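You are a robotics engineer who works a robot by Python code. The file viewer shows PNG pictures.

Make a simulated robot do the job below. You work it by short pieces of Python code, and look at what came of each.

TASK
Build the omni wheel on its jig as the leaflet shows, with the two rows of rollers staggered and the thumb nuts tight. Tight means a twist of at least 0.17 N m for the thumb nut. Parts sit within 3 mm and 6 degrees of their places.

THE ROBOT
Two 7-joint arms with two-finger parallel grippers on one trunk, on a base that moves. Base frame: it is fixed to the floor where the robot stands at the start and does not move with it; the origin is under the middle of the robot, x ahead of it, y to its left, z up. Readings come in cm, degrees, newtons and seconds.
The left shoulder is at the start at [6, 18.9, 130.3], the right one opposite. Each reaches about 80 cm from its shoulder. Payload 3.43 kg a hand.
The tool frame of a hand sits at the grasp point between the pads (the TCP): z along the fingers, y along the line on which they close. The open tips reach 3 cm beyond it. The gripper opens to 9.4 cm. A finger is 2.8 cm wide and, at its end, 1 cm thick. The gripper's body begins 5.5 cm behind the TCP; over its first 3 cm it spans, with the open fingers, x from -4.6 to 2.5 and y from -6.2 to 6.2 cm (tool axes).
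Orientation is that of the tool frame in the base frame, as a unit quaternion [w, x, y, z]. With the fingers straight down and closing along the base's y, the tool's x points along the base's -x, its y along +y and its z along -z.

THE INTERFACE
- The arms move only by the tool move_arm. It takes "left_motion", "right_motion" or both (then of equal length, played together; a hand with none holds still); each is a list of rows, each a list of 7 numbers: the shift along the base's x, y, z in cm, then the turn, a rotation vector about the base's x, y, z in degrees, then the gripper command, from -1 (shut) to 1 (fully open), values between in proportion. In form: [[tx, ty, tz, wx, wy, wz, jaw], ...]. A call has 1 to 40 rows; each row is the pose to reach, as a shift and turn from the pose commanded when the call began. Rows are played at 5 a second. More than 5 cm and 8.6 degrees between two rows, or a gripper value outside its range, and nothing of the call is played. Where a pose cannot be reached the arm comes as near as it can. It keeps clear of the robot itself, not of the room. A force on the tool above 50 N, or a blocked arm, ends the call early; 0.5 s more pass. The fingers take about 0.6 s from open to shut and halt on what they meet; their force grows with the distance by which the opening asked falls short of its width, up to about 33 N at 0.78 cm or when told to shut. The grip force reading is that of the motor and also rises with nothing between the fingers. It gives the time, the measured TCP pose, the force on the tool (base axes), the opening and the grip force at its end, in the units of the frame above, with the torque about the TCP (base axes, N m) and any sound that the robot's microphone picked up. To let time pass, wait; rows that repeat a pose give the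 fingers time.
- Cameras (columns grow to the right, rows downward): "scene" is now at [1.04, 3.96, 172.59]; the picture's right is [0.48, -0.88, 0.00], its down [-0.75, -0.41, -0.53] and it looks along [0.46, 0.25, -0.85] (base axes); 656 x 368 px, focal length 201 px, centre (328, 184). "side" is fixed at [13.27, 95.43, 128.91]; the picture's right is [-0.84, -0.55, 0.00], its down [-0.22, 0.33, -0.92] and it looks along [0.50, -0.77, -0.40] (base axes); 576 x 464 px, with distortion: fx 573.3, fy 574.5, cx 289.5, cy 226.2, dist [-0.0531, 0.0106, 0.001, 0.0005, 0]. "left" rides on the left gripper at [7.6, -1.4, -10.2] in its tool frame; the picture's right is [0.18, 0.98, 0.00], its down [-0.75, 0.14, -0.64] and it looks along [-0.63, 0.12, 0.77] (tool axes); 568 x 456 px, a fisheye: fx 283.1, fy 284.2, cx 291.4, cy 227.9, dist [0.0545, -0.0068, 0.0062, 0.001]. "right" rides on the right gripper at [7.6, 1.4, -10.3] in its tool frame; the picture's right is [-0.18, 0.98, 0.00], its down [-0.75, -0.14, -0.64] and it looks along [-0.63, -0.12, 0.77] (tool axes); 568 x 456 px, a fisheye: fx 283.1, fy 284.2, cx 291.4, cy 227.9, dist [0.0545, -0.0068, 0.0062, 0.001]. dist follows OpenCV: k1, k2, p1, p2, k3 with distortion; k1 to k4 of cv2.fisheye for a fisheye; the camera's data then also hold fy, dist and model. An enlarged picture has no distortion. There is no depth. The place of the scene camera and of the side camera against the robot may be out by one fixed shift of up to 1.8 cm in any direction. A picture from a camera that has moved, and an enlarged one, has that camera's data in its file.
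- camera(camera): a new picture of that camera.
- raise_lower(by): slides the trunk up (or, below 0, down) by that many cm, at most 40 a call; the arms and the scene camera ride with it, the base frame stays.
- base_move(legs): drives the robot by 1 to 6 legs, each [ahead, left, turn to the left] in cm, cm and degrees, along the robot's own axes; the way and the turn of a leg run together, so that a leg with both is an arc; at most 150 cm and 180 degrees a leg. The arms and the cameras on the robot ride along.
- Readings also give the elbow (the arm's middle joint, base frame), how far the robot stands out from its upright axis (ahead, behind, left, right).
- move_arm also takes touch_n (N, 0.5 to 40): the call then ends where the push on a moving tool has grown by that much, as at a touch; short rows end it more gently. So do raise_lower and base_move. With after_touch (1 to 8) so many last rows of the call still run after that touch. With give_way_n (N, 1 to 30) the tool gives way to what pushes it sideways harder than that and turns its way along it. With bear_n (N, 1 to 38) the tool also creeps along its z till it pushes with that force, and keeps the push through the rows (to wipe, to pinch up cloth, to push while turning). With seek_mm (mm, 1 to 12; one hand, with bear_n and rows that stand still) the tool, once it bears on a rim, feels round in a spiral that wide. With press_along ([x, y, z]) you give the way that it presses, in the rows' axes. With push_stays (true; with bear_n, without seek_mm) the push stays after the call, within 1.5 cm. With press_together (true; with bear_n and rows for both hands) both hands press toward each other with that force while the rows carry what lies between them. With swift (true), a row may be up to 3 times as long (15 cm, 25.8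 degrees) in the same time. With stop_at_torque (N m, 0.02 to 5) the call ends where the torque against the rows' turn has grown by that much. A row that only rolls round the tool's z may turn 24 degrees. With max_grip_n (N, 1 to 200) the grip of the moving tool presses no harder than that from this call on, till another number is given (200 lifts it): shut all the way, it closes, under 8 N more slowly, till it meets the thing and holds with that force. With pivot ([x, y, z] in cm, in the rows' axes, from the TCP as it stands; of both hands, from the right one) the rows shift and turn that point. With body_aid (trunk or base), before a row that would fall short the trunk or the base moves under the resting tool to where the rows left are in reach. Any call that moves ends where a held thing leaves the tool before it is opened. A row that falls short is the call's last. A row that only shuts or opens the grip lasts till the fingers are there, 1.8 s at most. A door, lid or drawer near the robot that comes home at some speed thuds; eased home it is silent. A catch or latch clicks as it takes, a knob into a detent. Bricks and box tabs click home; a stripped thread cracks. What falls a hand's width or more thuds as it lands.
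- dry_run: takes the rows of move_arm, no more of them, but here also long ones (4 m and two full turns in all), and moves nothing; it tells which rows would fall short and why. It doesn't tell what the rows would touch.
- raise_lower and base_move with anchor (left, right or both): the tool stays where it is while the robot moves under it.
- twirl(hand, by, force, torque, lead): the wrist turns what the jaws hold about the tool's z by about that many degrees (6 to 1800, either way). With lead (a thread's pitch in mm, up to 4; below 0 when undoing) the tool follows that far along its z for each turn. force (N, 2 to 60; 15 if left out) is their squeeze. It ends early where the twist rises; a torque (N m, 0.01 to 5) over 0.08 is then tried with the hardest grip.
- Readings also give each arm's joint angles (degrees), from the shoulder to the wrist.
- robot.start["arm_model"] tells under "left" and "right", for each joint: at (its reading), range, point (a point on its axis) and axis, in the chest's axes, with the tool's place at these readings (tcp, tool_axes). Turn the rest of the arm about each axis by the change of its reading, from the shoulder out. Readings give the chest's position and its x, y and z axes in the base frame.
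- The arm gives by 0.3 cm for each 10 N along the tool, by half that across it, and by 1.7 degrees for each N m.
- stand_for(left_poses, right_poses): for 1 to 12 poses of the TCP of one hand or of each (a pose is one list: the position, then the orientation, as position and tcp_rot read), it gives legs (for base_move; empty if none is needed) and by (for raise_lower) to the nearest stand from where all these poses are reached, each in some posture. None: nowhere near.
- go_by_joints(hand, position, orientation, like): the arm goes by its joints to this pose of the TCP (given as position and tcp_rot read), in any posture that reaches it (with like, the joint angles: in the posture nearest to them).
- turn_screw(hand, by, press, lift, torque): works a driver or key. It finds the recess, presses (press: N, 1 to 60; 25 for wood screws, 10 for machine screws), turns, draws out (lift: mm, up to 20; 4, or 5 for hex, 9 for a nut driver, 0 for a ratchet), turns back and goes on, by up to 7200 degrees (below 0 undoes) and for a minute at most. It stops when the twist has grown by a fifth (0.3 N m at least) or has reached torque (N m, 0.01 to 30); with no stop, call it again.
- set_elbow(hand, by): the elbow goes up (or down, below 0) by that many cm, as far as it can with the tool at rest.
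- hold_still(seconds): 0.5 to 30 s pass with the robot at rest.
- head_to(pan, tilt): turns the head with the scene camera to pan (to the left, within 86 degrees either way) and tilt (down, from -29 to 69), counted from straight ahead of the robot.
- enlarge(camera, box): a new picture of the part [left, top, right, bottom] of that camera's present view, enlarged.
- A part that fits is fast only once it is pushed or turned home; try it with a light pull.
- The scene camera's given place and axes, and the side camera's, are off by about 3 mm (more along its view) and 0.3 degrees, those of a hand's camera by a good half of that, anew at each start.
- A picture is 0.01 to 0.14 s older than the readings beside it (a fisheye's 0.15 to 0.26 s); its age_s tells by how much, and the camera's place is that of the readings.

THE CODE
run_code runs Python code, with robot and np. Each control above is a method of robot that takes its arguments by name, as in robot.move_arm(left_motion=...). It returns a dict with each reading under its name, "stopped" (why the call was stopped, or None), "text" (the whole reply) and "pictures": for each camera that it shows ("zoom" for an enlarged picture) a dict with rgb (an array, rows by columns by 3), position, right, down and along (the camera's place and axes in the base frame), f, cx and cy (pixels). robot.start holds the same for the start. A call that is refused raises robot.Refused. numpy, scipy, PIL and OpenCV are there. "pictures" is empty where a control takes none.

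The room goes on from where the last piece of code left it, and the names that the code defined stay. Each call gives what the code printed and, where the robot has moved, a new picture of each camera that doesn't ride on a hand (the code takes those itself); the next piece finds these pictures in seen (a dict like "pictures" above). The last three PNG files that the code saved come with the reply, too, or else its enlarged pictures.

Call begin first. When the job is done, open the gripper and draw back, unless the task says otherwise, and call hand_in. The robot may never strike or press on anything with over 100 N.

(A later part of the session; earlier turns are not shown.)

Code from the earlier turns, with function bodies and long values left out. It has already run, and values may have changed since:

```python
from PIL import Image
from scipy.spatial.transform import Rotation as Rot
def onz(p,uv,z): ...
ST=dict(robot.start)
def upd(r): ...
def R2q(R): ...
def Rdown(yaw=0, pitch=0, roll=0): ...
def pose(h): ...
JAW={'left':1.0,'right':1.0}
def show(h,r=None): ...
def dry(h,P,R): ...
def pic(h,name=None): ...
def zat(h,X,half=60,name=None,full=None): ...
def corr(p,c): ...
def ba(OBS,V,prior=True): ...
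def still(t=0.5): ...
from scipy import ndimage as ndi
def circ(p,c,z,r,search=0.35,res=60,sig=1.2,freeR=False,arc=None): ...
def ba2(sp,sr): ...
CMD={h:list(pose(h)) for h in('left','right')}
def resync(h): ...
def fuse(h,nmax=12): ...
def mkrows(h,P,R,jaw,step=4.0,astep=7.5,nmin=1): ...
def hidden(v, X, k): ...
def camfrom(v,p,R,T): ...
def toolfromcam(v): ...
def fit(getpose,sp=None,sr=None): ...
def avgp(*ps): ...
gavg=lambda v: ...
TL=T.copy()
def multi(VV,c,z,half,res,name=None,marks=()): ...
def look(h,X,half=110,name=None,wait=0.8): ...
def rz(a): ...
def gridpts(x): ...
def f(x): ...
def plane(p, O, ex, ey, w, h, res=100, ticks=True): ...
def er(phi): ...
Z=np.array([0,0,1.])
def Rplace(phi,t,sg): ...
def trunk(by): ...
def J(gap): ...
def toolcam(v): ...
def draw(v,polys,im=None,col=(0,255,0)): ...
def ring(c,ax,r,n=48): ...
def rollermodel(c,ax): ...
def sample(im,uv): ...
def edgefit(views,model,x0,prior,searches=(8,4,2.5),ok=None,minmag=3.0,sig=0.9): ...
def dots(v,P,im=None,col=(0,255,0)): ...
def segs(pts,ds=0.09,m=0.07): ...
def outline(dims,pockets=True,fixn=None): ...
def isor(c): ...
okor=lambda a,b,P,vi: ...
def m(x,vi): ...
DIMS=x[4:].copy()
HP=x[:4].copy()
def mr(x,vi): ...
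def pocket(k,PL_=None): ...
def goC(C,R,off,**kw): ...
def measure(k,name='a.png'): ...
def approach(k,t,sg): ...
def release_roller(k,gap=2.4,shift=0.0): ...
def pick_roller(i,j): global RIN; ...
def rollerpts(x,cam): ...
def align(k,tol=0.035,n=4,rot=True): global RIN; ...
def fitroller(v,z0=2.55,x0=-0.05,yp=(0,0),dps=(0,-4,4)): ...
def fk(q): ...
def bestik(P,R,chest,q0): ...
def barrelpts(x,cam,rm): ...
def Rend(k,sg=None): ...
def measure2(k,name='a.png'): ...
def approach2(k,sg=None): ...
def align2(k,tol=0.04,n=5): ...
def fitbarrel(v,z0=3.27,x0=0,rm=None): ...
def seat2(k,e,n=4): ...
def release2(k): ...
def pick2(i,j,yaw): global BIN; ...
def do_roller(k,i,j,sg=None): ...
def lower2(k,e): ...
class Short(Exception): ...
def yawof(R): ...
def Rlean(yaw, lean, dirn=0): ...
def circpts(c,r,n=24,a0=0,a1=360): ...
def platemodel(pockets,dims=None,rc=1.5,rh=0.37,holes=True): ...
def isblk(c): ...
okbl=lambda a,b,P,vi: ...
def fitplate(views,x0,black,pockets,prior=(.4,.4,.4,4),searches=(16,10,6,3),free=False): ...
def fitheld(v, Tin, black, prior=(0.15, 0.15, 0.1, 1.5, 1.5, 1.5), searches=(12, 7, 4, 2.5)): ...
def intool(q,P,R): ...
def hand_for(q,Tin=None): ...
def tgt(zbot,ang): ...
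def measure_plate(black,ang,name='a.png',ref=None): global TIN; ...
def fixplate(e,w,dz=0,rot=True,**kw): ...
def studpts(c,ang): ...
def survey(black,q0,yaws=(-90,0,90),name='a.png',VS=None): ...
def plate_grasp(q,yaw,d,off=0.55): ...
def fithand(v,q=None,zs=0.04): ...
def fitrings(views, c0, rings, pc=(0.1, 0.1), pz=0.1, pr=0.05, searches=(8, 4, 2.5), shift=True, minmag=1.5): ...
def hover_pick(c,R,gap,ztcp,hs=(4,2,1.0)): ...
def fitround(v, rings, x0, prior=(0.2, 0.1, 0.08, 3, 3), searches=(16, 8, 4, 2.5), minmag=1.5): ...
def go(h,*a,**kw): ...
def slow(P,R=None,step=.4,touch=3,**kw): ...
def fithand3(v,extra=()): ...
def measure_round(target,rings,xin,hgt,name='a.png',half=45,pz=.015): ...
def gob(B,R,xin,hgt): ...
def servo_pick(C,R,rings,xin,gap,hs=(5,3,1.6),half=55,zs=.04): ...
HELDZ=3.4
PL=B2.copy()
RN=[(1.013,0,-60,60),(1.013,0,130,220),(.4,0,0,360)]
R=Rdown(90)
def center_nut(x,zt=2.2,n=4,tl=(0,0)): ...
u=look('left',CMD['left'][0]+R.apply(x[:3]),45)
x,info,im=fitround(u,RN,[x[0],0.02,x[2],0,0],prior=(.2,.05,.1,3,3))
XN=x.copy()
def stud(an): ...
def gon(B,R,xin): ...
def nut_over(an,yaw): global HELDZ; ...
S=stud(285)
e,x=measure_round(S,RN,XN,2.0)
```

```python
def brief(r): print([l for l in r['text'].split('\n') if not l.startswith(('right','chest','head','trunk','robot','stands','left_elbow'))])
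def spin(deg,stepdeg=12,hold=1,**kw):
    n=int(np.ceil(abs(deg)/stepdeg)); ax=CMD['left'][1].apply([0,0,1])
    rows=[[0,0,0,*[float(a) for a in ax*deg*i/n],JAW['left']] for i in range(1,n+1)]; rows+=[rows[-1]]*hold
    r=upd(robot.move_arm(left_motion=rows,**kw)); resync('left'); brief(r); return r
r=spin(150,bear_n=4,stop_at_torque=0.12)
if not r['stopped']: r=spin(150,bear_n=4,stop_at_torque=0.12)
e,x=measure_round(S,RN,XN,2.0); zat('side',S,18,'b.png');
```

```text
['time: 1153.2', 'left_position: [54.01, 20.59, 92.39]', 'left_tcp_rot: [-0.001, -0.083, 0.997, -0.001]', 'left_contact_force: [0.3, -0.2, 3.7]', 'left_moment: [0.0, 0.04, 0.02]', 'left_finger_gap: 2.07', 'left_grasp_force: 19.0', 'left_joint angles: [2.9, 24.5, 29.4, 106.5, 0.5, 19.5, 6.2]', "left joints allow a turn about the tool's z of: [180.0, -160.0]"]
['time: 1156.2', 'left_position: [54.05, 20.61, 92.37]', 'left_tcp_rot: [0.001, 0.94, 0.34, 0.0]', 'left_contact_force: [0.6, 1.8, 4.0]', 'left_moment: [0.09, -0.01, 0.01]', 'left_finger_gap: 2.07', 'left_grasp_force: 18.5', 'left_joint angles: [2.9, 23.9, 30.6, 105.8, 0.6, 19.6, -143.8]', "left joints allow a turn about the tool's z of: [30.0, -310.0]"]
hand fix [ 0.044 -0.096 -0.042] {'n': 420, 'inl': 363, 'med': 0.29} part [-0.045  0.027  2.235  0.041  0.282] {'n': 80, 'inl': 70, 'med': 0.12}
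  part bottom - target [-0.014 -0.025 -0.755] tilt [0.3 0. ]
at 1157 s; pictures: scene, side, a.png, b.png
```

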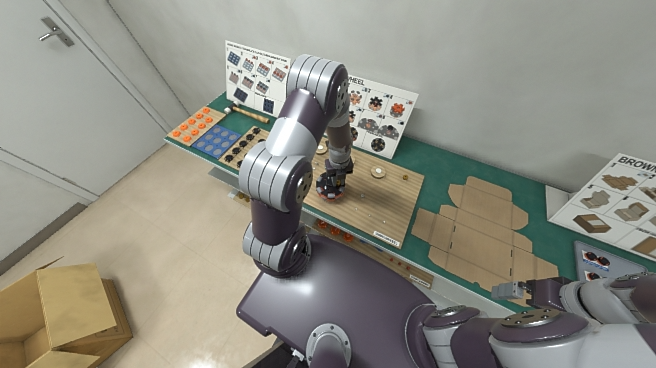

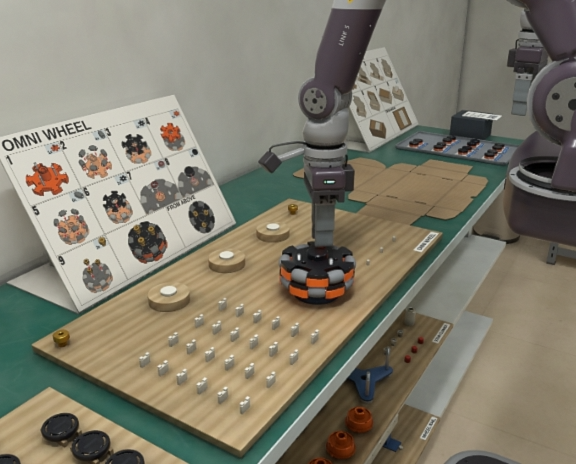

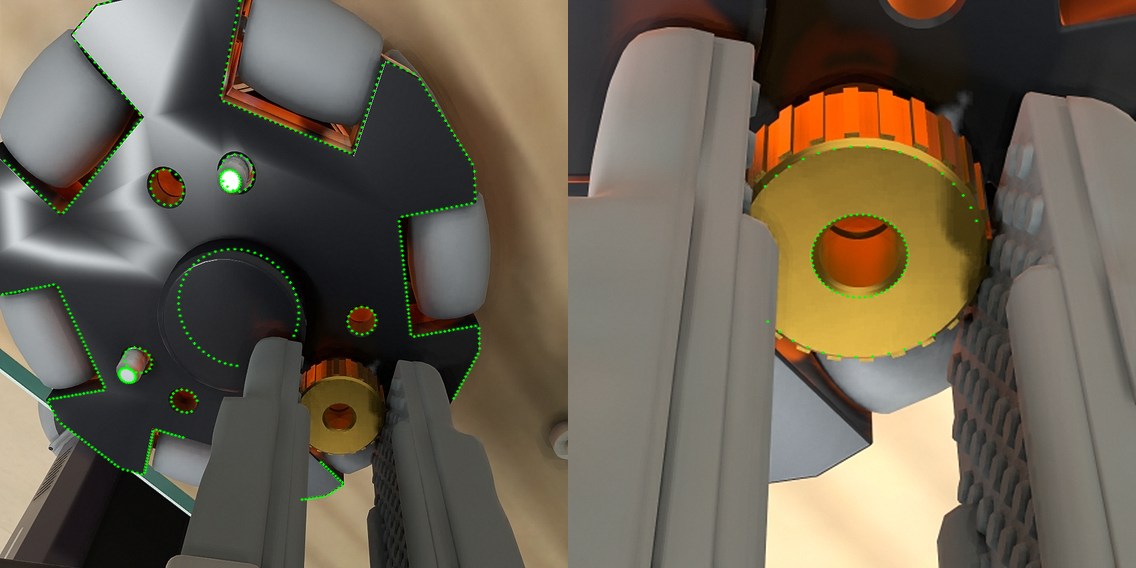

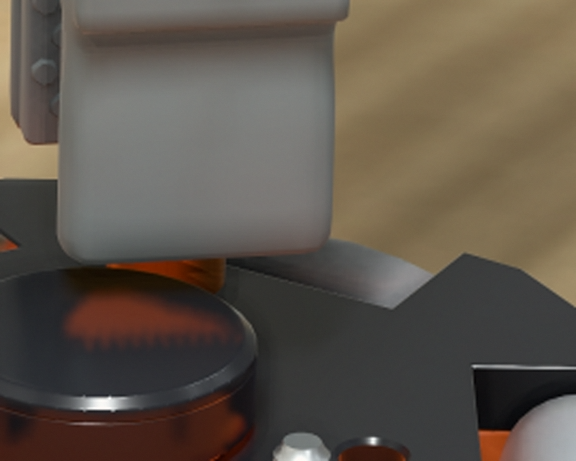

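```python
def regrip_center(yaw,zt=2.38):
    go('left',None,None,jaw=J(3.0),hold=3,quiet=True); still(.5)
    slow(CMD['left'][0]+[0,0,.7],step=.2,touch=8); still(.5); resync('left')
    go('left',None,Rdown(yaw),hold=1,quiet=True); still(.5); fuse('left')
    u=look('left',CMD['left'][0]+CMD['left'][1].apply([0,0,2.9]),45)
    x,info,im=fitround(u,RN,[0,.025,2.9,0,0],prior=(.2,.2,.25,.3,.3),searches=(24,14,8,4,2.5)); print(x,info); assert info['inl']>45
    return center_nut(x,zt)
x=regrip_center(60); show('left')
r=upd(robot.twirl(hand='left',by=1080,force=15,torque=0.25,lead=1.0)); resync('left'); JAW['left']=J(ST['left_finger_gap']); brief(r)
zat('side',S,18,'b.png'); look('left',S+Z,60,'a.png');
```

```text
[-0.068  0.008  2.811  0.034 -0.008] {'n': 79, 'inl': 76, 'med': 0.08}
[ 0.039  0.053  2.359  0.027 -0.03 ] {'n': 80, 'inl': 75, 'med': 0.09}
left p [54.08 20.5  92.55] ypr [59.85  0.3   0.17] F [0.2, 0.2, 0.6] M [0.0, 0.01, 0.0] gap 2.98 g 0.1 stop: None t 1171.3
['time: 1225.5', 'left_position: [53.86, 20.55, 92.51]', 'left_tcp_rot: [-0.002, 0.869, 0.494, 0.002]', 'left_contact_force: [0.2, 0.7, 0.2]', 'left_mean force: [-0.25, -0.43, -0.4]', 'left_moment: [-0.05, -0.01, 0.02]', 'left_finger_gap: 3.35', 'left_grasp_force: 0.0', 'left_joint angles: [2.7, 21.1, 35.1, 103.1, -0.9, 20.6, -122.7]', 'fingers rolled: 1080.0', 'strokes: 7']
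at 1226 s; pictures: scene, side, b.png, a.png
```

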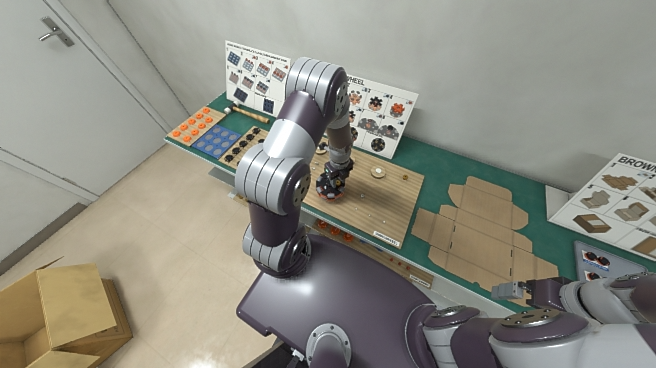

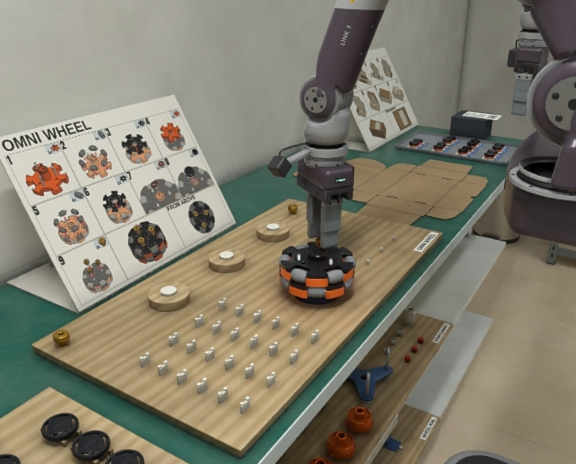

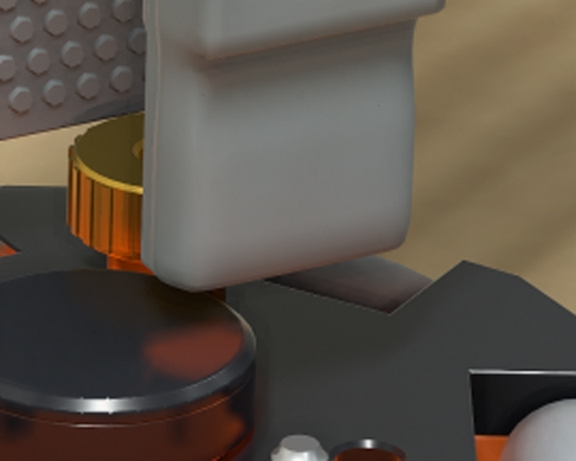

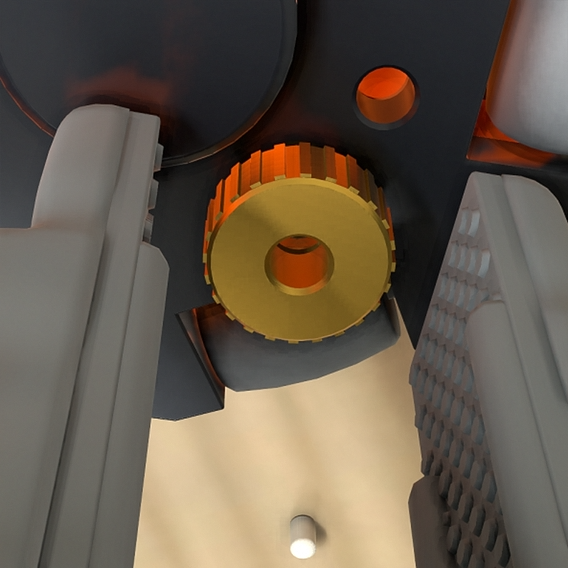

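```python
def nutheight():
    v=look('left',np.r_[HP[:2],87.9]*.5+.5*np.r_[S[:2],87.9]-1.0*er(yawof(CMD['left'][1])),110)
    P,R,dx,info,im=fithand3(v)
    u=look('left',CMD['left'][0]+CMD['left'][1].apply([0,0,2.6]),45,wait=0)
    x,info2,im2=fitround(u,RN,[0,.025,u['P'][2]-89.95,0,0],prior=(.2,.2,.25,2,2),searches=(24,14,8,4,2.5))
    print('nut top',P+R.apply(x[:3]),'by reading',u['P']+u['R'].apply(x[:3]),x,info2,dx,info); Image.fromarray(np.hstack([im,im2])).save('a.png'); return x
HELDZ=3.4
x=nutheight()
x=regrip_center(100)
go('left',None,None,jaw=-1,hold=3,max_grip_n=200); still(.5)
def mz():
    ms=[still(.5)['left_moment'] for _ in range(3)]; return np.mean(ms,0)
print(mz())
for i in range(4):
    r=spin(10,stepdeg=2.5,stop_at_torque=0.2); print('M',mz())
    if r['stopped']: break
```

```text
nut top [54.024 20.469 89.775] by reading [53.968 20.538 89.89 ] [ 0.012  0.078  2.555 -0.114 -0.446] {'n': 79, 'inl': 67, 'med': 0.13} [ 0.054 -0.062 -0.116 -0.173 -0.045  0.306] {'n': 399, 'inl': 297, 'med': 0.48}
[-0.092  0.055  3.241  0.034  0.053] {'n': 80, 'inl': 80, 'med': 0.18}
[0.049 0.039 2.428 0.037 0.049] {'n': 80, 'inl': 80, 'med': 0.1}
[-0.024  0.018  2.353  0.027  0.018] {'n': 80, 'inl': 80, 'med': 0.09}
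left p [54.02 20.67 92.28] ypr [100.39   0.07   0.09] F [2.2, -0.1, 0.2] M [0.0, 0.05, -0.04] gap 2.05 g 32.8 stop: None t 1245.1
[ 0.003  0.037 -0.017]
['time: 1248.2', 'left_position: [54.02, 20.66, 92.27]', 'left_tcp_rot: [0.0, 0.709, -0.705, -0.001]', 'left_contact_force: [3.7, 0.4, 2.8]', 'left_moment: [0.01, -0.02, 0.0]', 'left_finger_gap: 2.05', 'left_grasp_force: 32.8', 'left_joint angles: [2.8, 21.1, 35.9, 102.3, -0.2, 20.7, 87.8]', "left joints allow a turn about the tool's z of: [260.0, -80.0]"]
M [ 0.017 -0.05   0.037]
['time: 1250.8', 'left_position: [54.03, 20.67, 92.26]', 'left_tcp_rot: [-0.002, -0.645, 0.765, -0.001]', 'left_contact_force: [2.2, -0.3, 2.1]', 'left_moment: [-0.04, -0.06, 0.07]', 'left_finger_gap: 2.05', 'left_grasp_force: 32.9', 'left_joint angles: [3.0, 21.1, 35.9, 102.4, 0.4, 20.6, 76.9]', "left joints allow a turn about the tool's z of: [250.0, -90.0]"]
M [-0.027 -0.07   0.02 ]
['time: 1253.4', 'left_position: [54.03, 20.67, 92.26]', 'left_tcp_rot: [-0.001, -0.577, 0.817, -0.001]', 'left_contact_force: [2.5, -1.4, 0.1]', 'left_moment: [-0.08, -0.09, 0.07]', 'left_finger_gap: 2.05', 'left_grasp_force: 33.1', 'left_joint angles: [3.0, 21.0, 35.9, 102.4, 0.3, 20.6, 67.2]', "left joints allow a turn about the tool's z of: [240.0, -100.0]"]
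M [-0.01  -0.033  0.037]
['time: 1256.0', 'left_position: [54.03, 20.66, 92.26]', 'left_tcp_rot: [0.001, -0.502, 0.865, -0.001]', 'left_contact_force: [1.7, -0.9, 2.2]', 'left_moment: [0.0, -0.03, 0.07]', 'left_finger_gap: 2.05', 'left_grasp_force: 33.1', 'left_joint angles: [3.0, 21.1, 35.9, 102.3, 0.2, 20.6, 57.1]', "left joints allow a turn about the tool's z of: [230.0, -110.0]"]
M [-0.017 -0.027  0.027]
at 1258 s; pictures: scene, side, a.png
```

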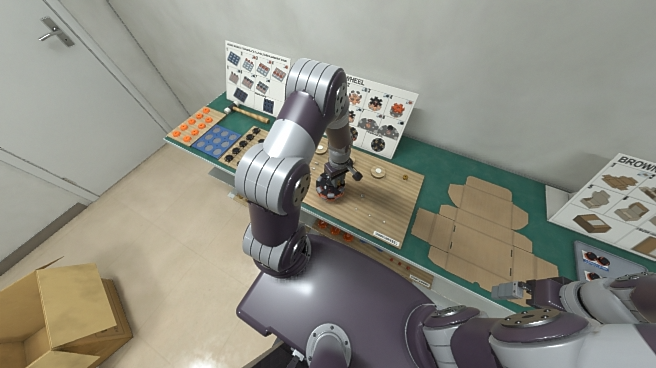

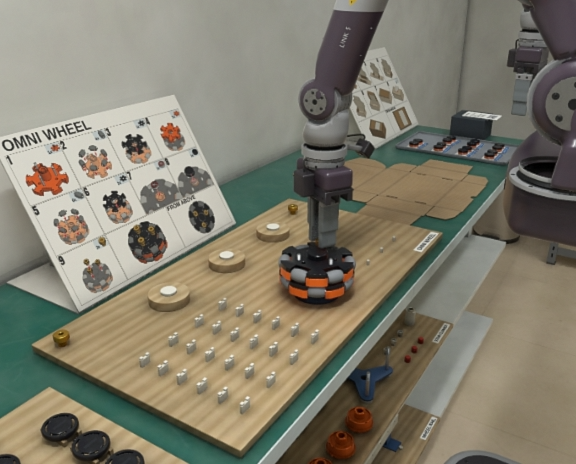

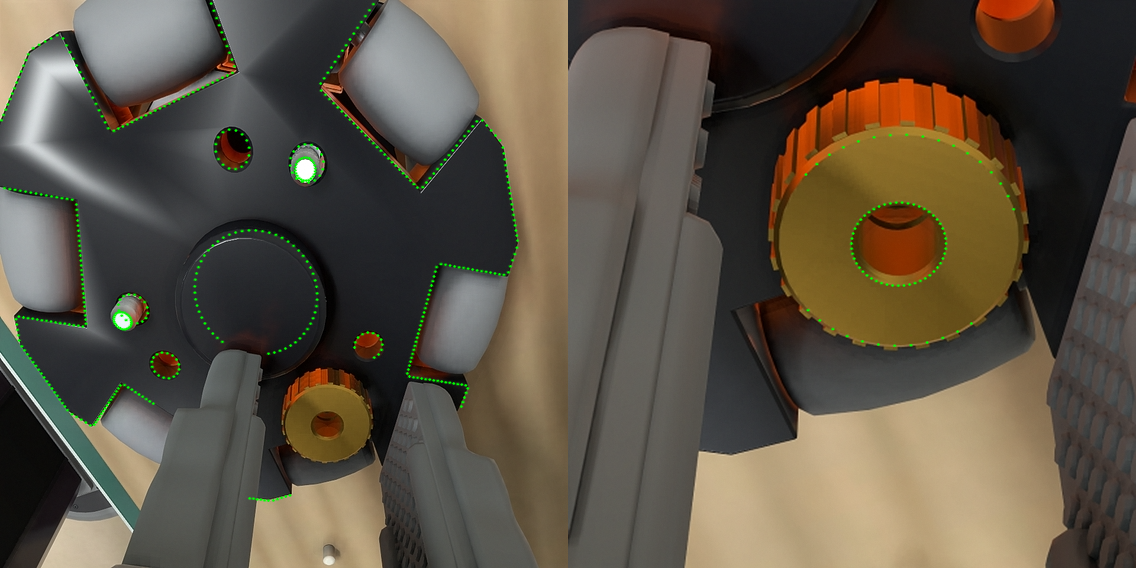

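```python
go('left',None,None,jaw=J(3.2),hold=3,quiet=True); still(.5)
slow(CMD['left'][0]+[0,0,2],step=.4,touch=8); go('left',CMD['left'][0]+[0,0,5],None,hold=1,quiet=True); still(.5); resync('left')
def survey6(nuts=(),yaws=(60,-10,-80),name='a.png'):
    VS=[]
    for yaw in yaws:
        go('left',[HP[0],HP[1],99.4],Rdown(yaw),jaw=1,hold=1,quiet=True); VS.append(look('left',np.r_[HP[:2],87.9],100))
    P0,T0=outline(DIMS,False); n0=len(P0); free=[a for a in(45,165,285) if a not in nuts]; nn=len(nuts)
    def mm(x,vi):
        R=Rot.from_euler('zyx',[x[3],x[4],x[5]],degrees=True); v=VS[vi]; d=x[9+3*nn:].reshape(-1,3)[vi]
        Ps=[R.apply(P0)+x[:3]];Ts=[R.apply(T0)]
        for an in free:
            a,b=circpts(np.r_[x[6:8],88.80]+3.009*er(x[8]+an),0.2,24);Ps.append(a);Ts.append(b)
        for i in range(nn):
            for r_ in(1.013,.4):
                a,b=circpts(x[9+3*i:12+3*i],r_,30);Ps.append(a);Ts.append(b)
        return camfrom(v,v['P']+d,v['R'],TL),np.vstack(Ps),np.vstack(Ts)
    def ok(a,b,P,vi):
        g=okbl(a,b,P,vi); g[n0:]=True; return g
    x0=list(PL)+[0,0,HP[0],HP[1],HP[3]]+[u for an in nuts for u in stud(an)+[0,0,1.05]]+[0]*3*len(VS)
    x,info=edgefit(VS,mm,x0,[.1,.1,.1,1,1,1,.05,.05,.5]+[.1,.1,.2]*nn+[.05]*3*len(VS),searches=(7,4,2.5),ok=ok,minmag=1.5)
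    print('plate',x[:6],'studs',x[6:9],info); 
    for i,an in enumerate(nuts):
        c=x[9+3*i:12+3*i]; n=Rot.from_euler('zyx',[x[3],x[4],x[5]],degrees=True).apply([0,0,1]); print('nut',an,c,'above plate %.3f'%((c-x[:3])@n))
    if name: Image.fromarray(np.hstack([dots(*mm(x,i)[:2]) for i in range(len(VS))])).save(name)
    return x
x=survey6((285,)); zat('side',np.r_[HP[:2],86.8],48,'b.png');
```

```text
plate [53.301 23.449 87.898 30.085  0.363  0.825] studs [53.251 23.45  -0.025] {'n': 1613, 'inl': 1425, 'med': 0.23}
nut 285 [54.022 20.544 89.8  ] above plate 1.948
at 1271 s; pictures: scene, side, a.png, b.png
```

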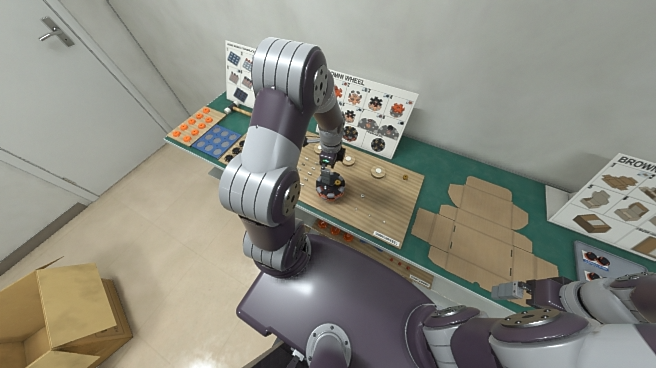

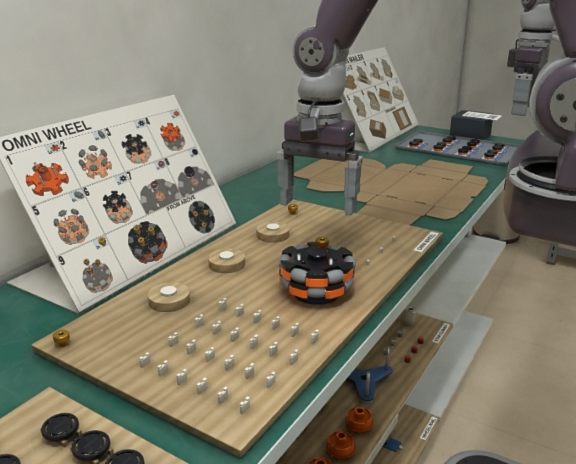

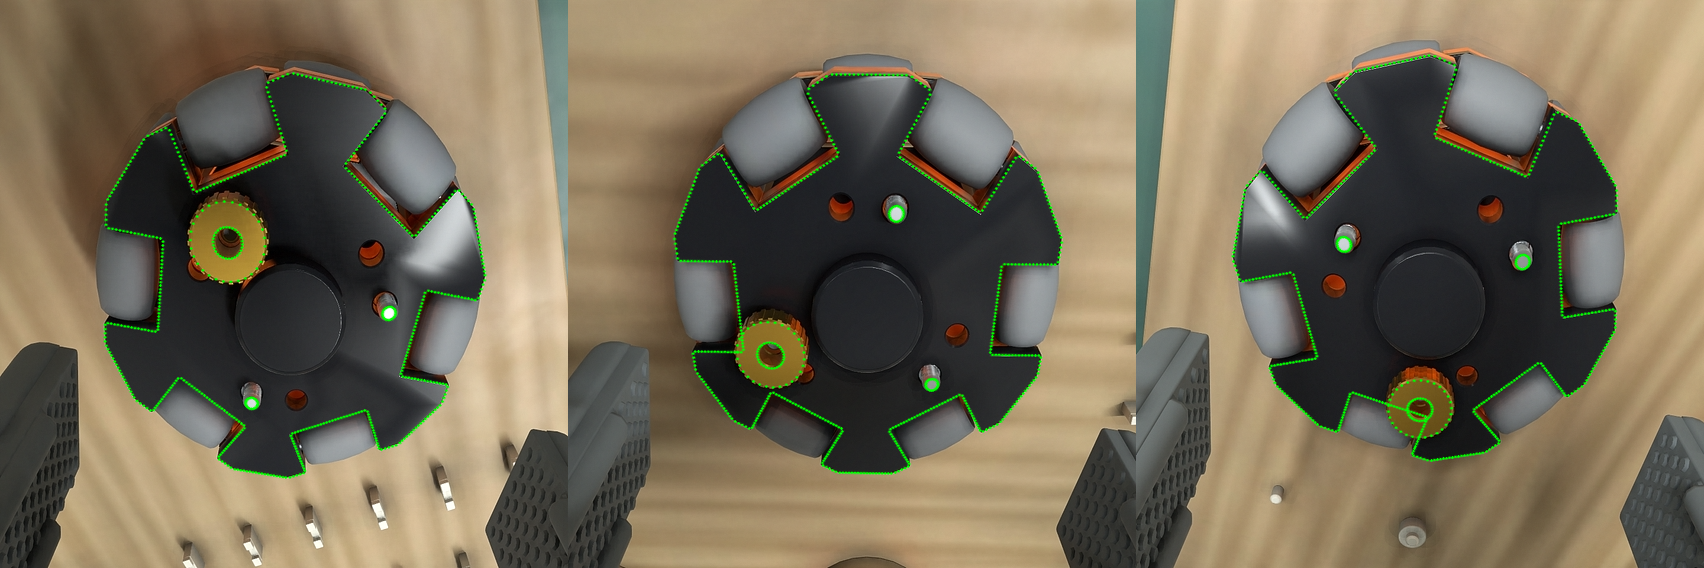

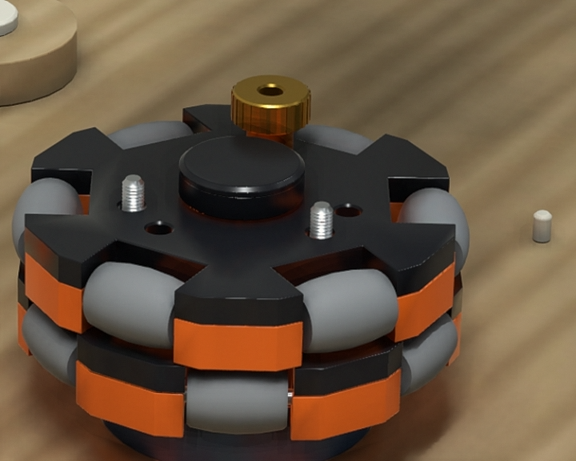

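```python
PL=x[:4].copy(); PT_=x[4:6].copy(); HP[:2]=x[6:8]; HP[3]=x[8]; NUTS=[285]
def fithand3(v,extra=()):
    P,Tn=outline(DIMS,False); R=Rot.from_euler('zyx',[PL[3],*PT_],degrees=True); P=R.apply(P)+PL[:3]; Tn=R.apply(Tn); n0=len(P)
    for an in (45,165,285):
        if an not in NUTS:
            a,b=circpts(stud(an),.2,24); P=np.vstack([P,a]);Tn=np.vstack([Tn,b])
    Pt=v['R'].inv().apply(P-v['P']); g=ST['left_finger_gap']/2; vis=np.ones(len(P),bool)
    for t in np.linspace(0,.9,60):
        Q=Pt+t*(TL[:3]-Pt); vis&=~((abs(Q[:,0])<1.5)&(abs(Q[:,1])>g-.15)&(abs(Q[:,1])<g+np.where(Q[:,2]<.5,1.8,1.2))&(Q[:,2]<3.05))
        vis&=~((Q[:,2]<-5.3)&(Q[:,0]<2.6)); vis&=~((np.hypot(Q[:,0],Q[:,1])<g+.15)&(Q[:,2]>1.8)&(Q[:,2]<HELDZ))
        W=P+t*(np.array(v['position'])-P)
        for an in NUTS: vis&=~((np.linalg.norm(W[:,:2]-stud(an)[:2],axis=1)<1.2)&(W[:,2]<90)&(W[:,2]>88.7))
    isp=np.arange(len(P))[vis]<n0; P=P[vis];Tn=Tn[vis]
    def mm(x,vi): return camfrom(v,v['P']+x[:3],Rot.from_rotvec(x[3:],degrees=True)*v['R'],TL),P,Tn
    x,info=edgefit([v],mm,np.zeros(6),[.08,.08,.04,.12,.12,.12],searches=(8,4,2.5),ok=lambda a,b,P,vi:okbl(a,b,P,vi)|~isp,minmag=1.5)
    return v['P']+x[:3],Rot.from_rotvec(x[3:],degrees=True)*v['R'],x,info,dots(mm(x,0)[0],P)
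def findnut(v,zt=83.4):
    im=v['rgb'].astype(float); m=(im[...,0]>60)&(im[...,2]<0.5*im[...,0])&(im[...,1]>0.6*im[...,0])
    lab,n=ndi.label(ndi.binary_fill_holes(ndi.binary_closing(m,iterations=2))); l=1+np.argmax(ndi.sum(m,lab,range(1,n+1))); cy,cx=ndi.center_of_mass(lab==l)
    return onz(v,(cx,cy),zt-.45)+[0,0,.45]
N2=np.array([75.6,-2.6,83.4]); D2=np.degrees(np.arctan2(N2[1]-18.9,N2[0]-20.3)); print(D2)
go('left',[62,6,97],Rdown(D2,10),quiet=True)
R=Rdown(D2,25); P=N2-R.apply([0,0,2.0])+[0,0,6]
print(dry('left',P,R),dry('left',P-[0,0,6],R))
go('left',P,R,jaw=J(4),hold=2); v=look('left',N2,50,'a.png'); print(findnut(v),ST['left_joint angles'])
```

```text
-21.245505439119658
every row is in reach every row is in reach
left p [74.94 -2.45 91.26] ypr [-21.47 -24.79   0.  ] F [-0.6, -0.4, -0.5] M [0.0, 0.02, 0.01] gap 4.02 g 0.1 stop: None t 1274.7
[74.608 -2.971 83.4  ] [-21.3, 52.2, 21.1, 63.5, 0.3, 18.2, -0.4]
at 1275 s; pictures: scene, side, a.png
```

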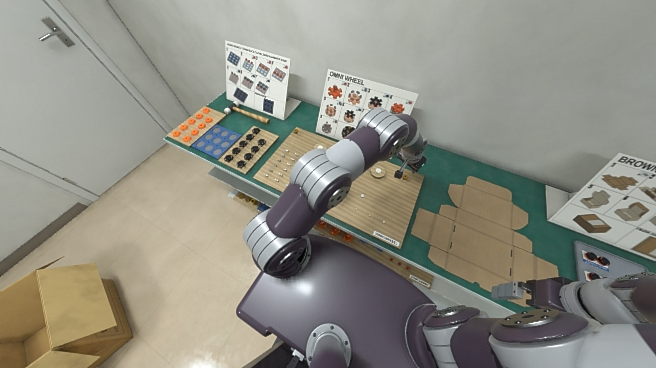

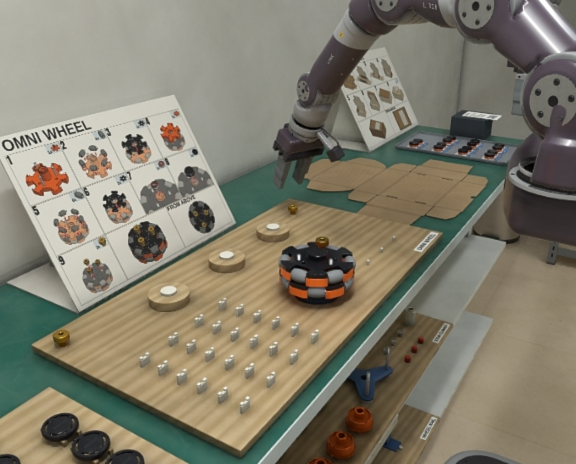

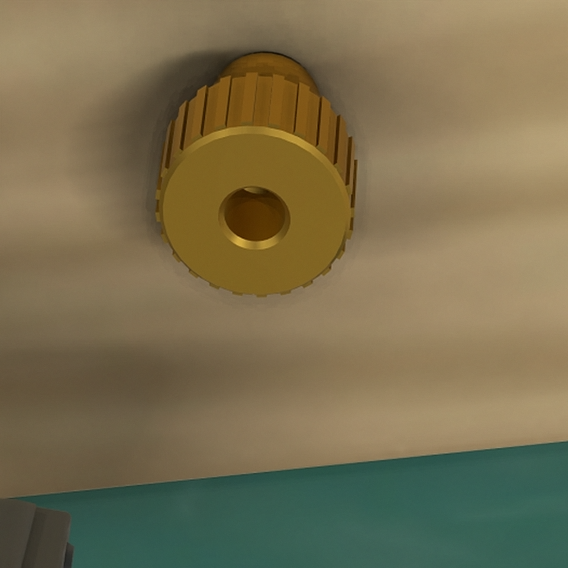

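```python
N2=onz(v,(255,216),83.4); print(N2)
def lean_fetch(N,D,lean,drop,Ddrop,lean_drop=None):
    R=Rdown(D,lean); dn=R.inv().apply([0,0,-1]); xin=np.array([0,.025,2.45])-0.5*dn
    x,im0=servo_pick(N,R,RN,xin,3.6,hs=(4,2.6,1.6),half=45,zs=.06)
    go('left',None,None,jaw=-1,hold=3,max_grip_n=20); still(.5); assert 1.95<ST['left_finger_gap']<2.25
    slow(CMD['left'][0]+[0,0,1.5],step=.3)
    go('left',CMD['left'][0]+[0,0,6]-4*er(D),None,step=2,hold=1,quiet=True)
    u=look('left',CMD['left'][0]+R.apply(x[:3]),45)
    x,info,im=fitround(u,RN,x,prior=(.2,.05,.1,3,3)); print('in hand',x,info); assert info['inl']>40
    Image.fromarray(np.hstack([im0,im])).save('a.png')
    Rn=Rot.from_rotvec([x[3],x[4],0],degrees=True); R2=Rdown(Ddrop)*Rn.inv()
    T=np.r_[drop,83.4]
    go('left',T-R2.apply(x[:3])+[0,0,7],R2,step=2,astep=4,hold=1,quiet=True); still(.5); resync('left'); print(ST['left_joint angles'])
    for h_ in(3,1.5,.5):
        r=slow(T-R2.apply(x[:3])+[0,0,h_],R2); still(.5); fuse('left'); assert not r['stopped']
    print(ST['left_joint angles'])
    r=slow(T-R2.apply(x[:3])-[0,0,.3],R2,step=.07,touch=2); assert r['stopped']
    C=CMD['left'][0]+CMD['left'][1].apply(x[:3])
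    go('left',None,None,jaw=J(3.4),hold=3,quiet=True); still(.5)
    slow(CMD['left'][0]+[0,0,3],step=.4)
    return np.r_[C[:2],83.4]
N2b=lean_fetch(N2,D2,20,[66,-1],-22); print(N2b)
zat('side',N2b,22,'b.png');
```

```text
[74.718 -2.984 83.4  ]
hover [ 0.303  0.035  3.395  0.035 19.869] {'n': 79, 'inl': 79, 'med': 0.16} [-22.0, 59.7, 19.7, 58.4, -0.8, 22.1, 1.5]
seen off by [-0.004 -0.033  0.113]
at grip [-0.215 -0.006  1.895  0.056 19.931] {'n': 80, 'inl': 77, 'med': 0.12}
left p [73.96 -2.62 85.28] ypr [-21.3  -19.92  -0.  ] F [0.4, -0.7, 0.8] M [0.01, 0.0, 0.01] gap 3.63 g 0.1 stop: None t 1286.0
left p [73.95 -2.73 85.18] ypr [-21.22 -19.88   0.21] F [1.3, 0.2, -1.3] M [0.02, 0.0, 0.0] gap 2.1 g 19.3 stop: None t 1287.5
in hand [-0.206  0.03   1.848  0.001 19.919] {'n': 78, 'inl': 76, 'med': 0.08}
[-23.8, 35.0, 30.3, 83.2, -4.0, 11.7, 5.8]
[-23.6, 44.3, 32.6, 78.0, -3.7, 5.0, 5.0]
left p [65.21 -0.72 85.09] ypr [-22.24 -19.97  -0.07] F [0.0, 0.5, 1.6] M [0.02, -0.02, 0.01] gap 2.1 g 19.1 stop: stopped in row 7 (left hand): the force on the tool changed by as much as was asked; the commanded pose now lies on the row's line, as far along as the tool got t 1301.4
[65.984 -1.006 83.4  ]
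at 1305 s; pictures: scene, side, a.png, b.png
```

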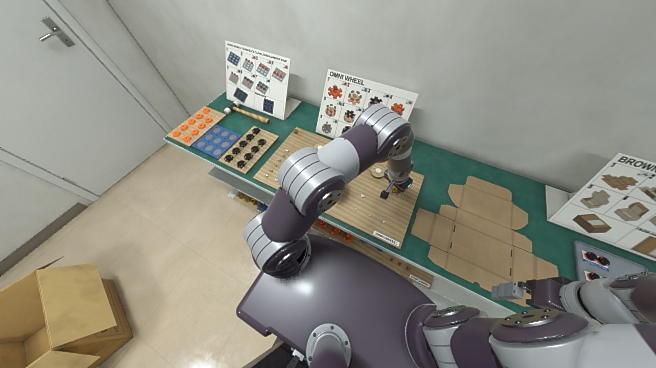

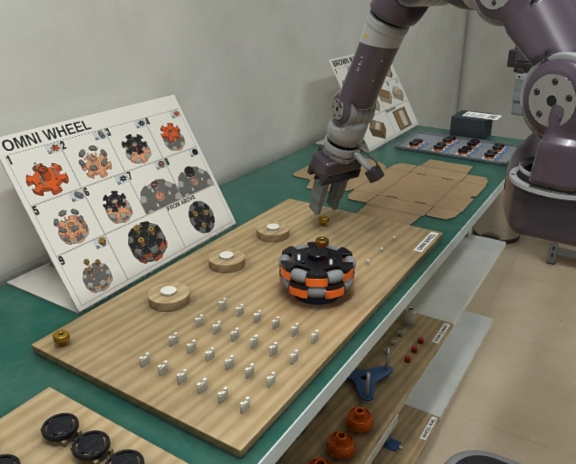

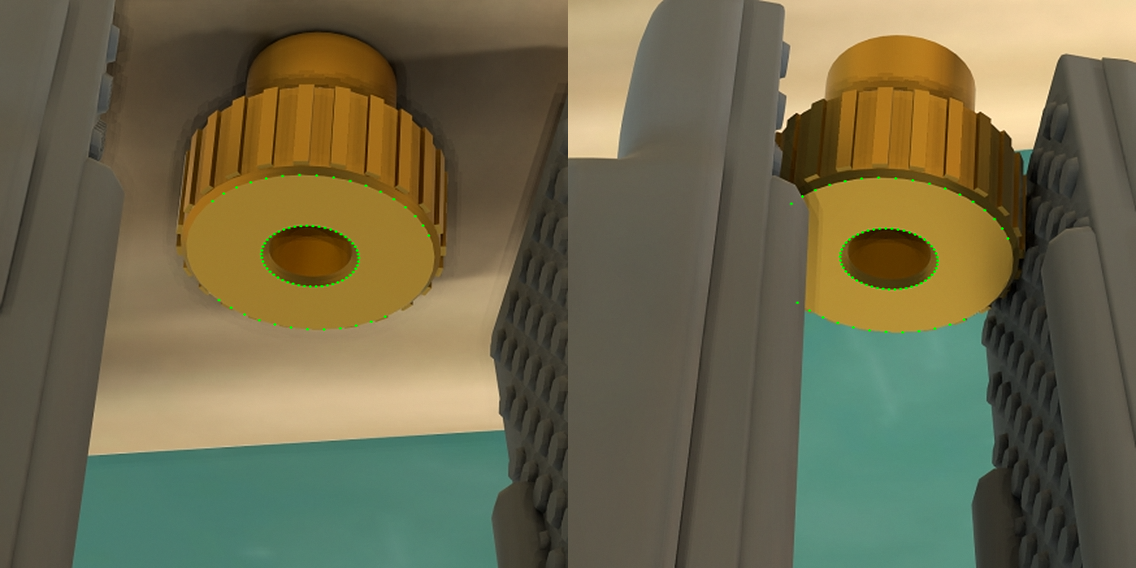

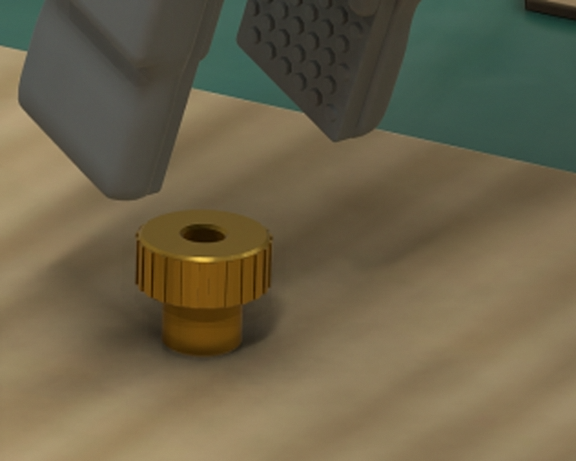

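```python
def grab_nut(N,yaw):
    global XN
    R=Rdown(yaw)
    go('left',CMD['left'][0]+[0,0,3],None,quiet=True)
    go('left',[N[0]-1,N[1],93],Rdown(yawof(CMD['left'][1])),astep=4,step=2,quiet=True)
    x,im0=servo_pick(N,R,RN,np.array([0,.02,2.25]),3.4,hs=(5,3,1.3),half=45)
    x=center_nut(x,2.25)
    go('left',None,None,jaw=-1,hold=3,max_grip_n=20); still(.5); assert 1.95<ST['left_finger_gap']<2.25
    slow(CMD['left'][0]+[0,0,1.5],step=.3)
    go('left',CMD['left'][0]+[0,0,3],None,step=2,quiet=True)
    go('left',CMD['left'][0]+[0,0,8]-6*er(np.degrees(np.arctan2(N[1]-18.9,N[0]-20.3))),None,step=2,hold=1)
    u=look('left',CMD['left'][0]+R.apply(x[:3]),45)
    x,info,im=fitround(u,RN,[x[0],0.02,x[2],0,0],prior=(.2,.05,.1,3,3)); print('in hand',x,info); XN=x.copy(); assert info['inl']>40
grab_nut(N2b,80)
e=nut_over(45,165)
```

```text
hover [-0.127  0.152  3.53   0.083  0.153] {'n': 79, 'inl': 79, 'med': 0.06} [-23.6, 56.0, 20.0, 62.8, -0.1, 41.3, 103.8]
seen off by [-0.095  0.094  0.04 ]
at grip [ 0.072  0.011  2.219  0.007 -0.125] {'n': 80, 'inl': 80, 'med': 0.17}
left p [65.77 -0.87 85.69] ypr [79.7   0.23 -0.1 ] F [-0.5, -0.8, -0.2] M [0.01, 0.02, 0.0] gap 3.39 g 0.0 stop: None t 1320.4
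[ 0.019  0.109  2.199 -0.012 -0.018] {'n': 79, 'inl': 79, 'med': 0.07}
[-0.004 -0.035  2.217 -0.015 -0.01 ] {'n': 79, 'inl': 79, 'med': 0.06}
left p [65.96 -1.01 85.6 ] ypr [79.7   0.09  0.07] F [-0.3, -0.6, 0.9] M [0.02, -0.03, 0.01] gap 2.08 g 19.8 stop: None t 1324.9
left p [60.45  1.36 98.3 ] ypr [79.7   0.1   0.23] F [-0.7, 0.4, 0.7] M [0.03, 0.02, -0.01] gap 2.08 g 19.7 stop: None t 1329.5
in hand [-0.028  0.022  2.228 -0.128  0.37 ] {'n': 77, 'inl': 77, 'med': 0.1}
hand fix [ 0.034 -0.046 -0.065] {'n': 259, 'inl': 226, 'med': 0.26} part [-0.032  0.026  2.227 -0.292  0.166] {'n': 79, 'inl': 74, 'med': 0.11}
  part bottom - target [-0.045  0.014  0.337] tilt [-0.1 -0.2]
hand fix [ 0.029 -0.045 -0.072] {'n': 259, 'inl': 228, 'med': 0.27} part [-0.032  0.026  2.227 -0.341  0.147] {'n': 79, 'inl': 74, 'med': 0.11}
  part bottom - target [-0.045  0.012  0.34 ] tilt [-0.1 -0.3]
hand fix [ 0.057 -0.033 -0.066] {'n': 251, 'inl': 218, 'med': 0.26} part [-0.03   0.021  2.228 -0.235  0.291] {'n': 71, 'inl': 65, 'med': 0.09}
  part bottom - target [0.047 0.005 0.355] tilt [ 0.  -0.2]
hand fix [ 0.028 -0.053 -0.033] {'n': 257, 'inl': 226, 'med': 0.24} part [-0.031  0.024  2.228 -0.306  0.223] {'n': 76, 'inl': 71, 'med': 0.09}
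  part bottom - target [-0.008  0.029  0.253] tilt [-0.1 -0.3]
[10.8, 22.1, 34.2, 98.6, -0.1, 25.2, 154.5]
at 1344 s; pictures: scene, side, a.png, b.png
```

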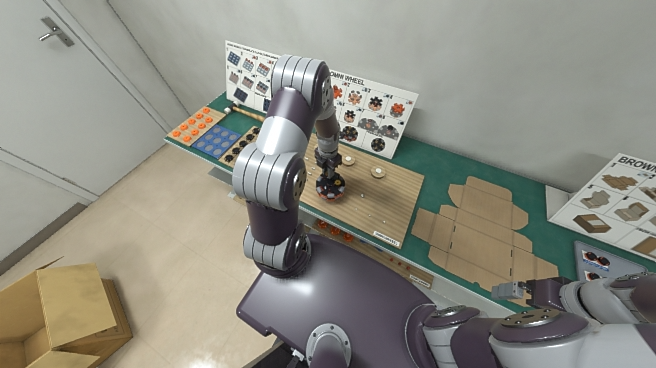

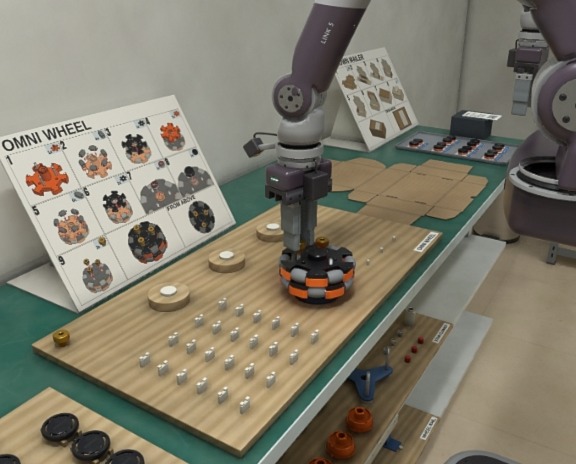

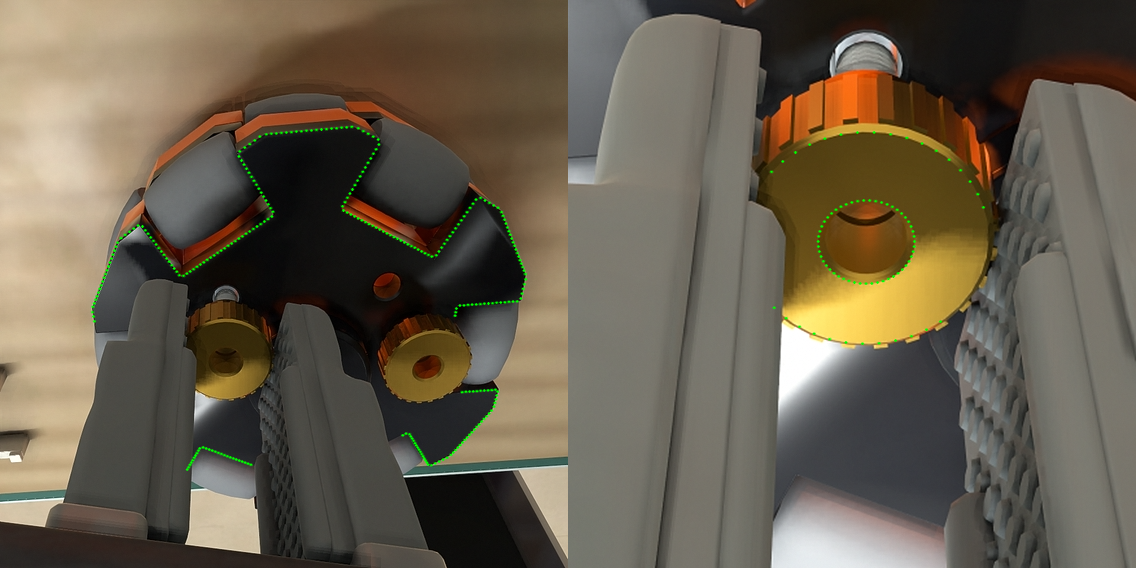

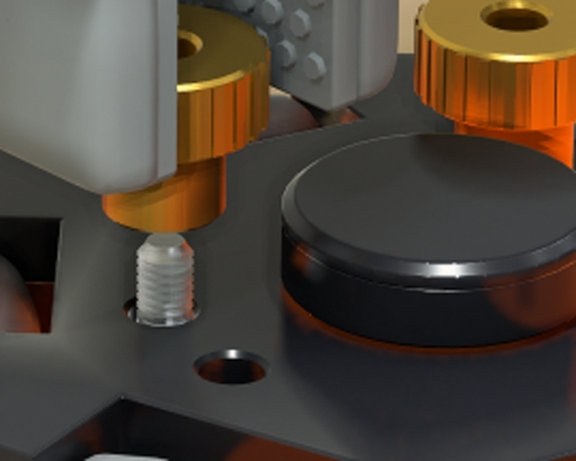

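```python
def start_nut(an,e):
    global S
    S=stud(an)
    r=slow(CMD['left'][0]-[e[0]*.5,e[1]*.5,e[2]+0.75],step=.07,touch=3)
    e,x=measure_round(S,RN,XN,2.0); a=zat('side',S,18)
    assert e[2]<-0.45
    r=spin(150,bear_n=4,stop_at_torque=0.12)
    if not r['stopped']: r=spin(150,bear_n=4,stop_at_torque=0.12)
    e,x=measure_round(S,RN,XN,2.0); b=zat('side',S,18)
    Image.fromarray(np.hstack([a['rgb'],b['rgb']])).save('b.png')
start_nut(45,e)
```

```text
hand fix [ 0.014 -0.016 -0.003] {'n': 245, 'inl': 216, 'med': 0.28} part [-0.027  0.023  2.229  0.054  0.662] {'n': 71, 'inl': 64, 'med': 0.11}
  part bottom - target [-0.002 -0.004 -0.659] tilt [ 0.3 -0.1]
['time: 1351.7', 'left_position: [55.29, 25.61, 92.33]', 'left_tcp_rot: [0.0, -0.131, 0.991, 0.001]', 'left_contact_force: [0.1, -0.9, 4.0]', 'left_moment: [-0.03, 0.01, 0.02]', 'left_finger_gap: 2.08', 'left_grasp_force: 19.5', 'left_joint angles: [10.8, 23.6, 34.5, 98.1, -0.4, 23.8, 4.5]', "left joints allow a turn about the tool's z of: [170.0, -160.0]"]
['time: 1354.8', 'left_position: [55.29, 25.62, 92.29]', 'left_tcp_rot: [-0.001, 0.924, 0.383, 0.002]', 'left_contact_force: [-1.7, 0.7, 2.6]', 'left_moment: [0.0, 0.01, 0.01]', 'left_finger_gap: 2.08', 'left_grasp_force: 19.1', 'left_joint angles: [10.7, 23.7, 34.1, 98.6, -0.3, 23.4, -145.5]', "left joints allow a turn about the tool's z of: [20.0, -310.0]"]
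hand fix [ 0.082 -0.044 -0.019] {'n': 231, 'inl': 207, 'med': 0.27} part [-0.032  0.022  2.229 -0.039  0.176] {'n': 80, 'inl': 76, 'med': 0.11}
  part bottom - target [ 0.005 -0.006 -0.745] tilt [0.3 0.2]
at 1356 s; pictures: scene, side, a.png, b.png
```

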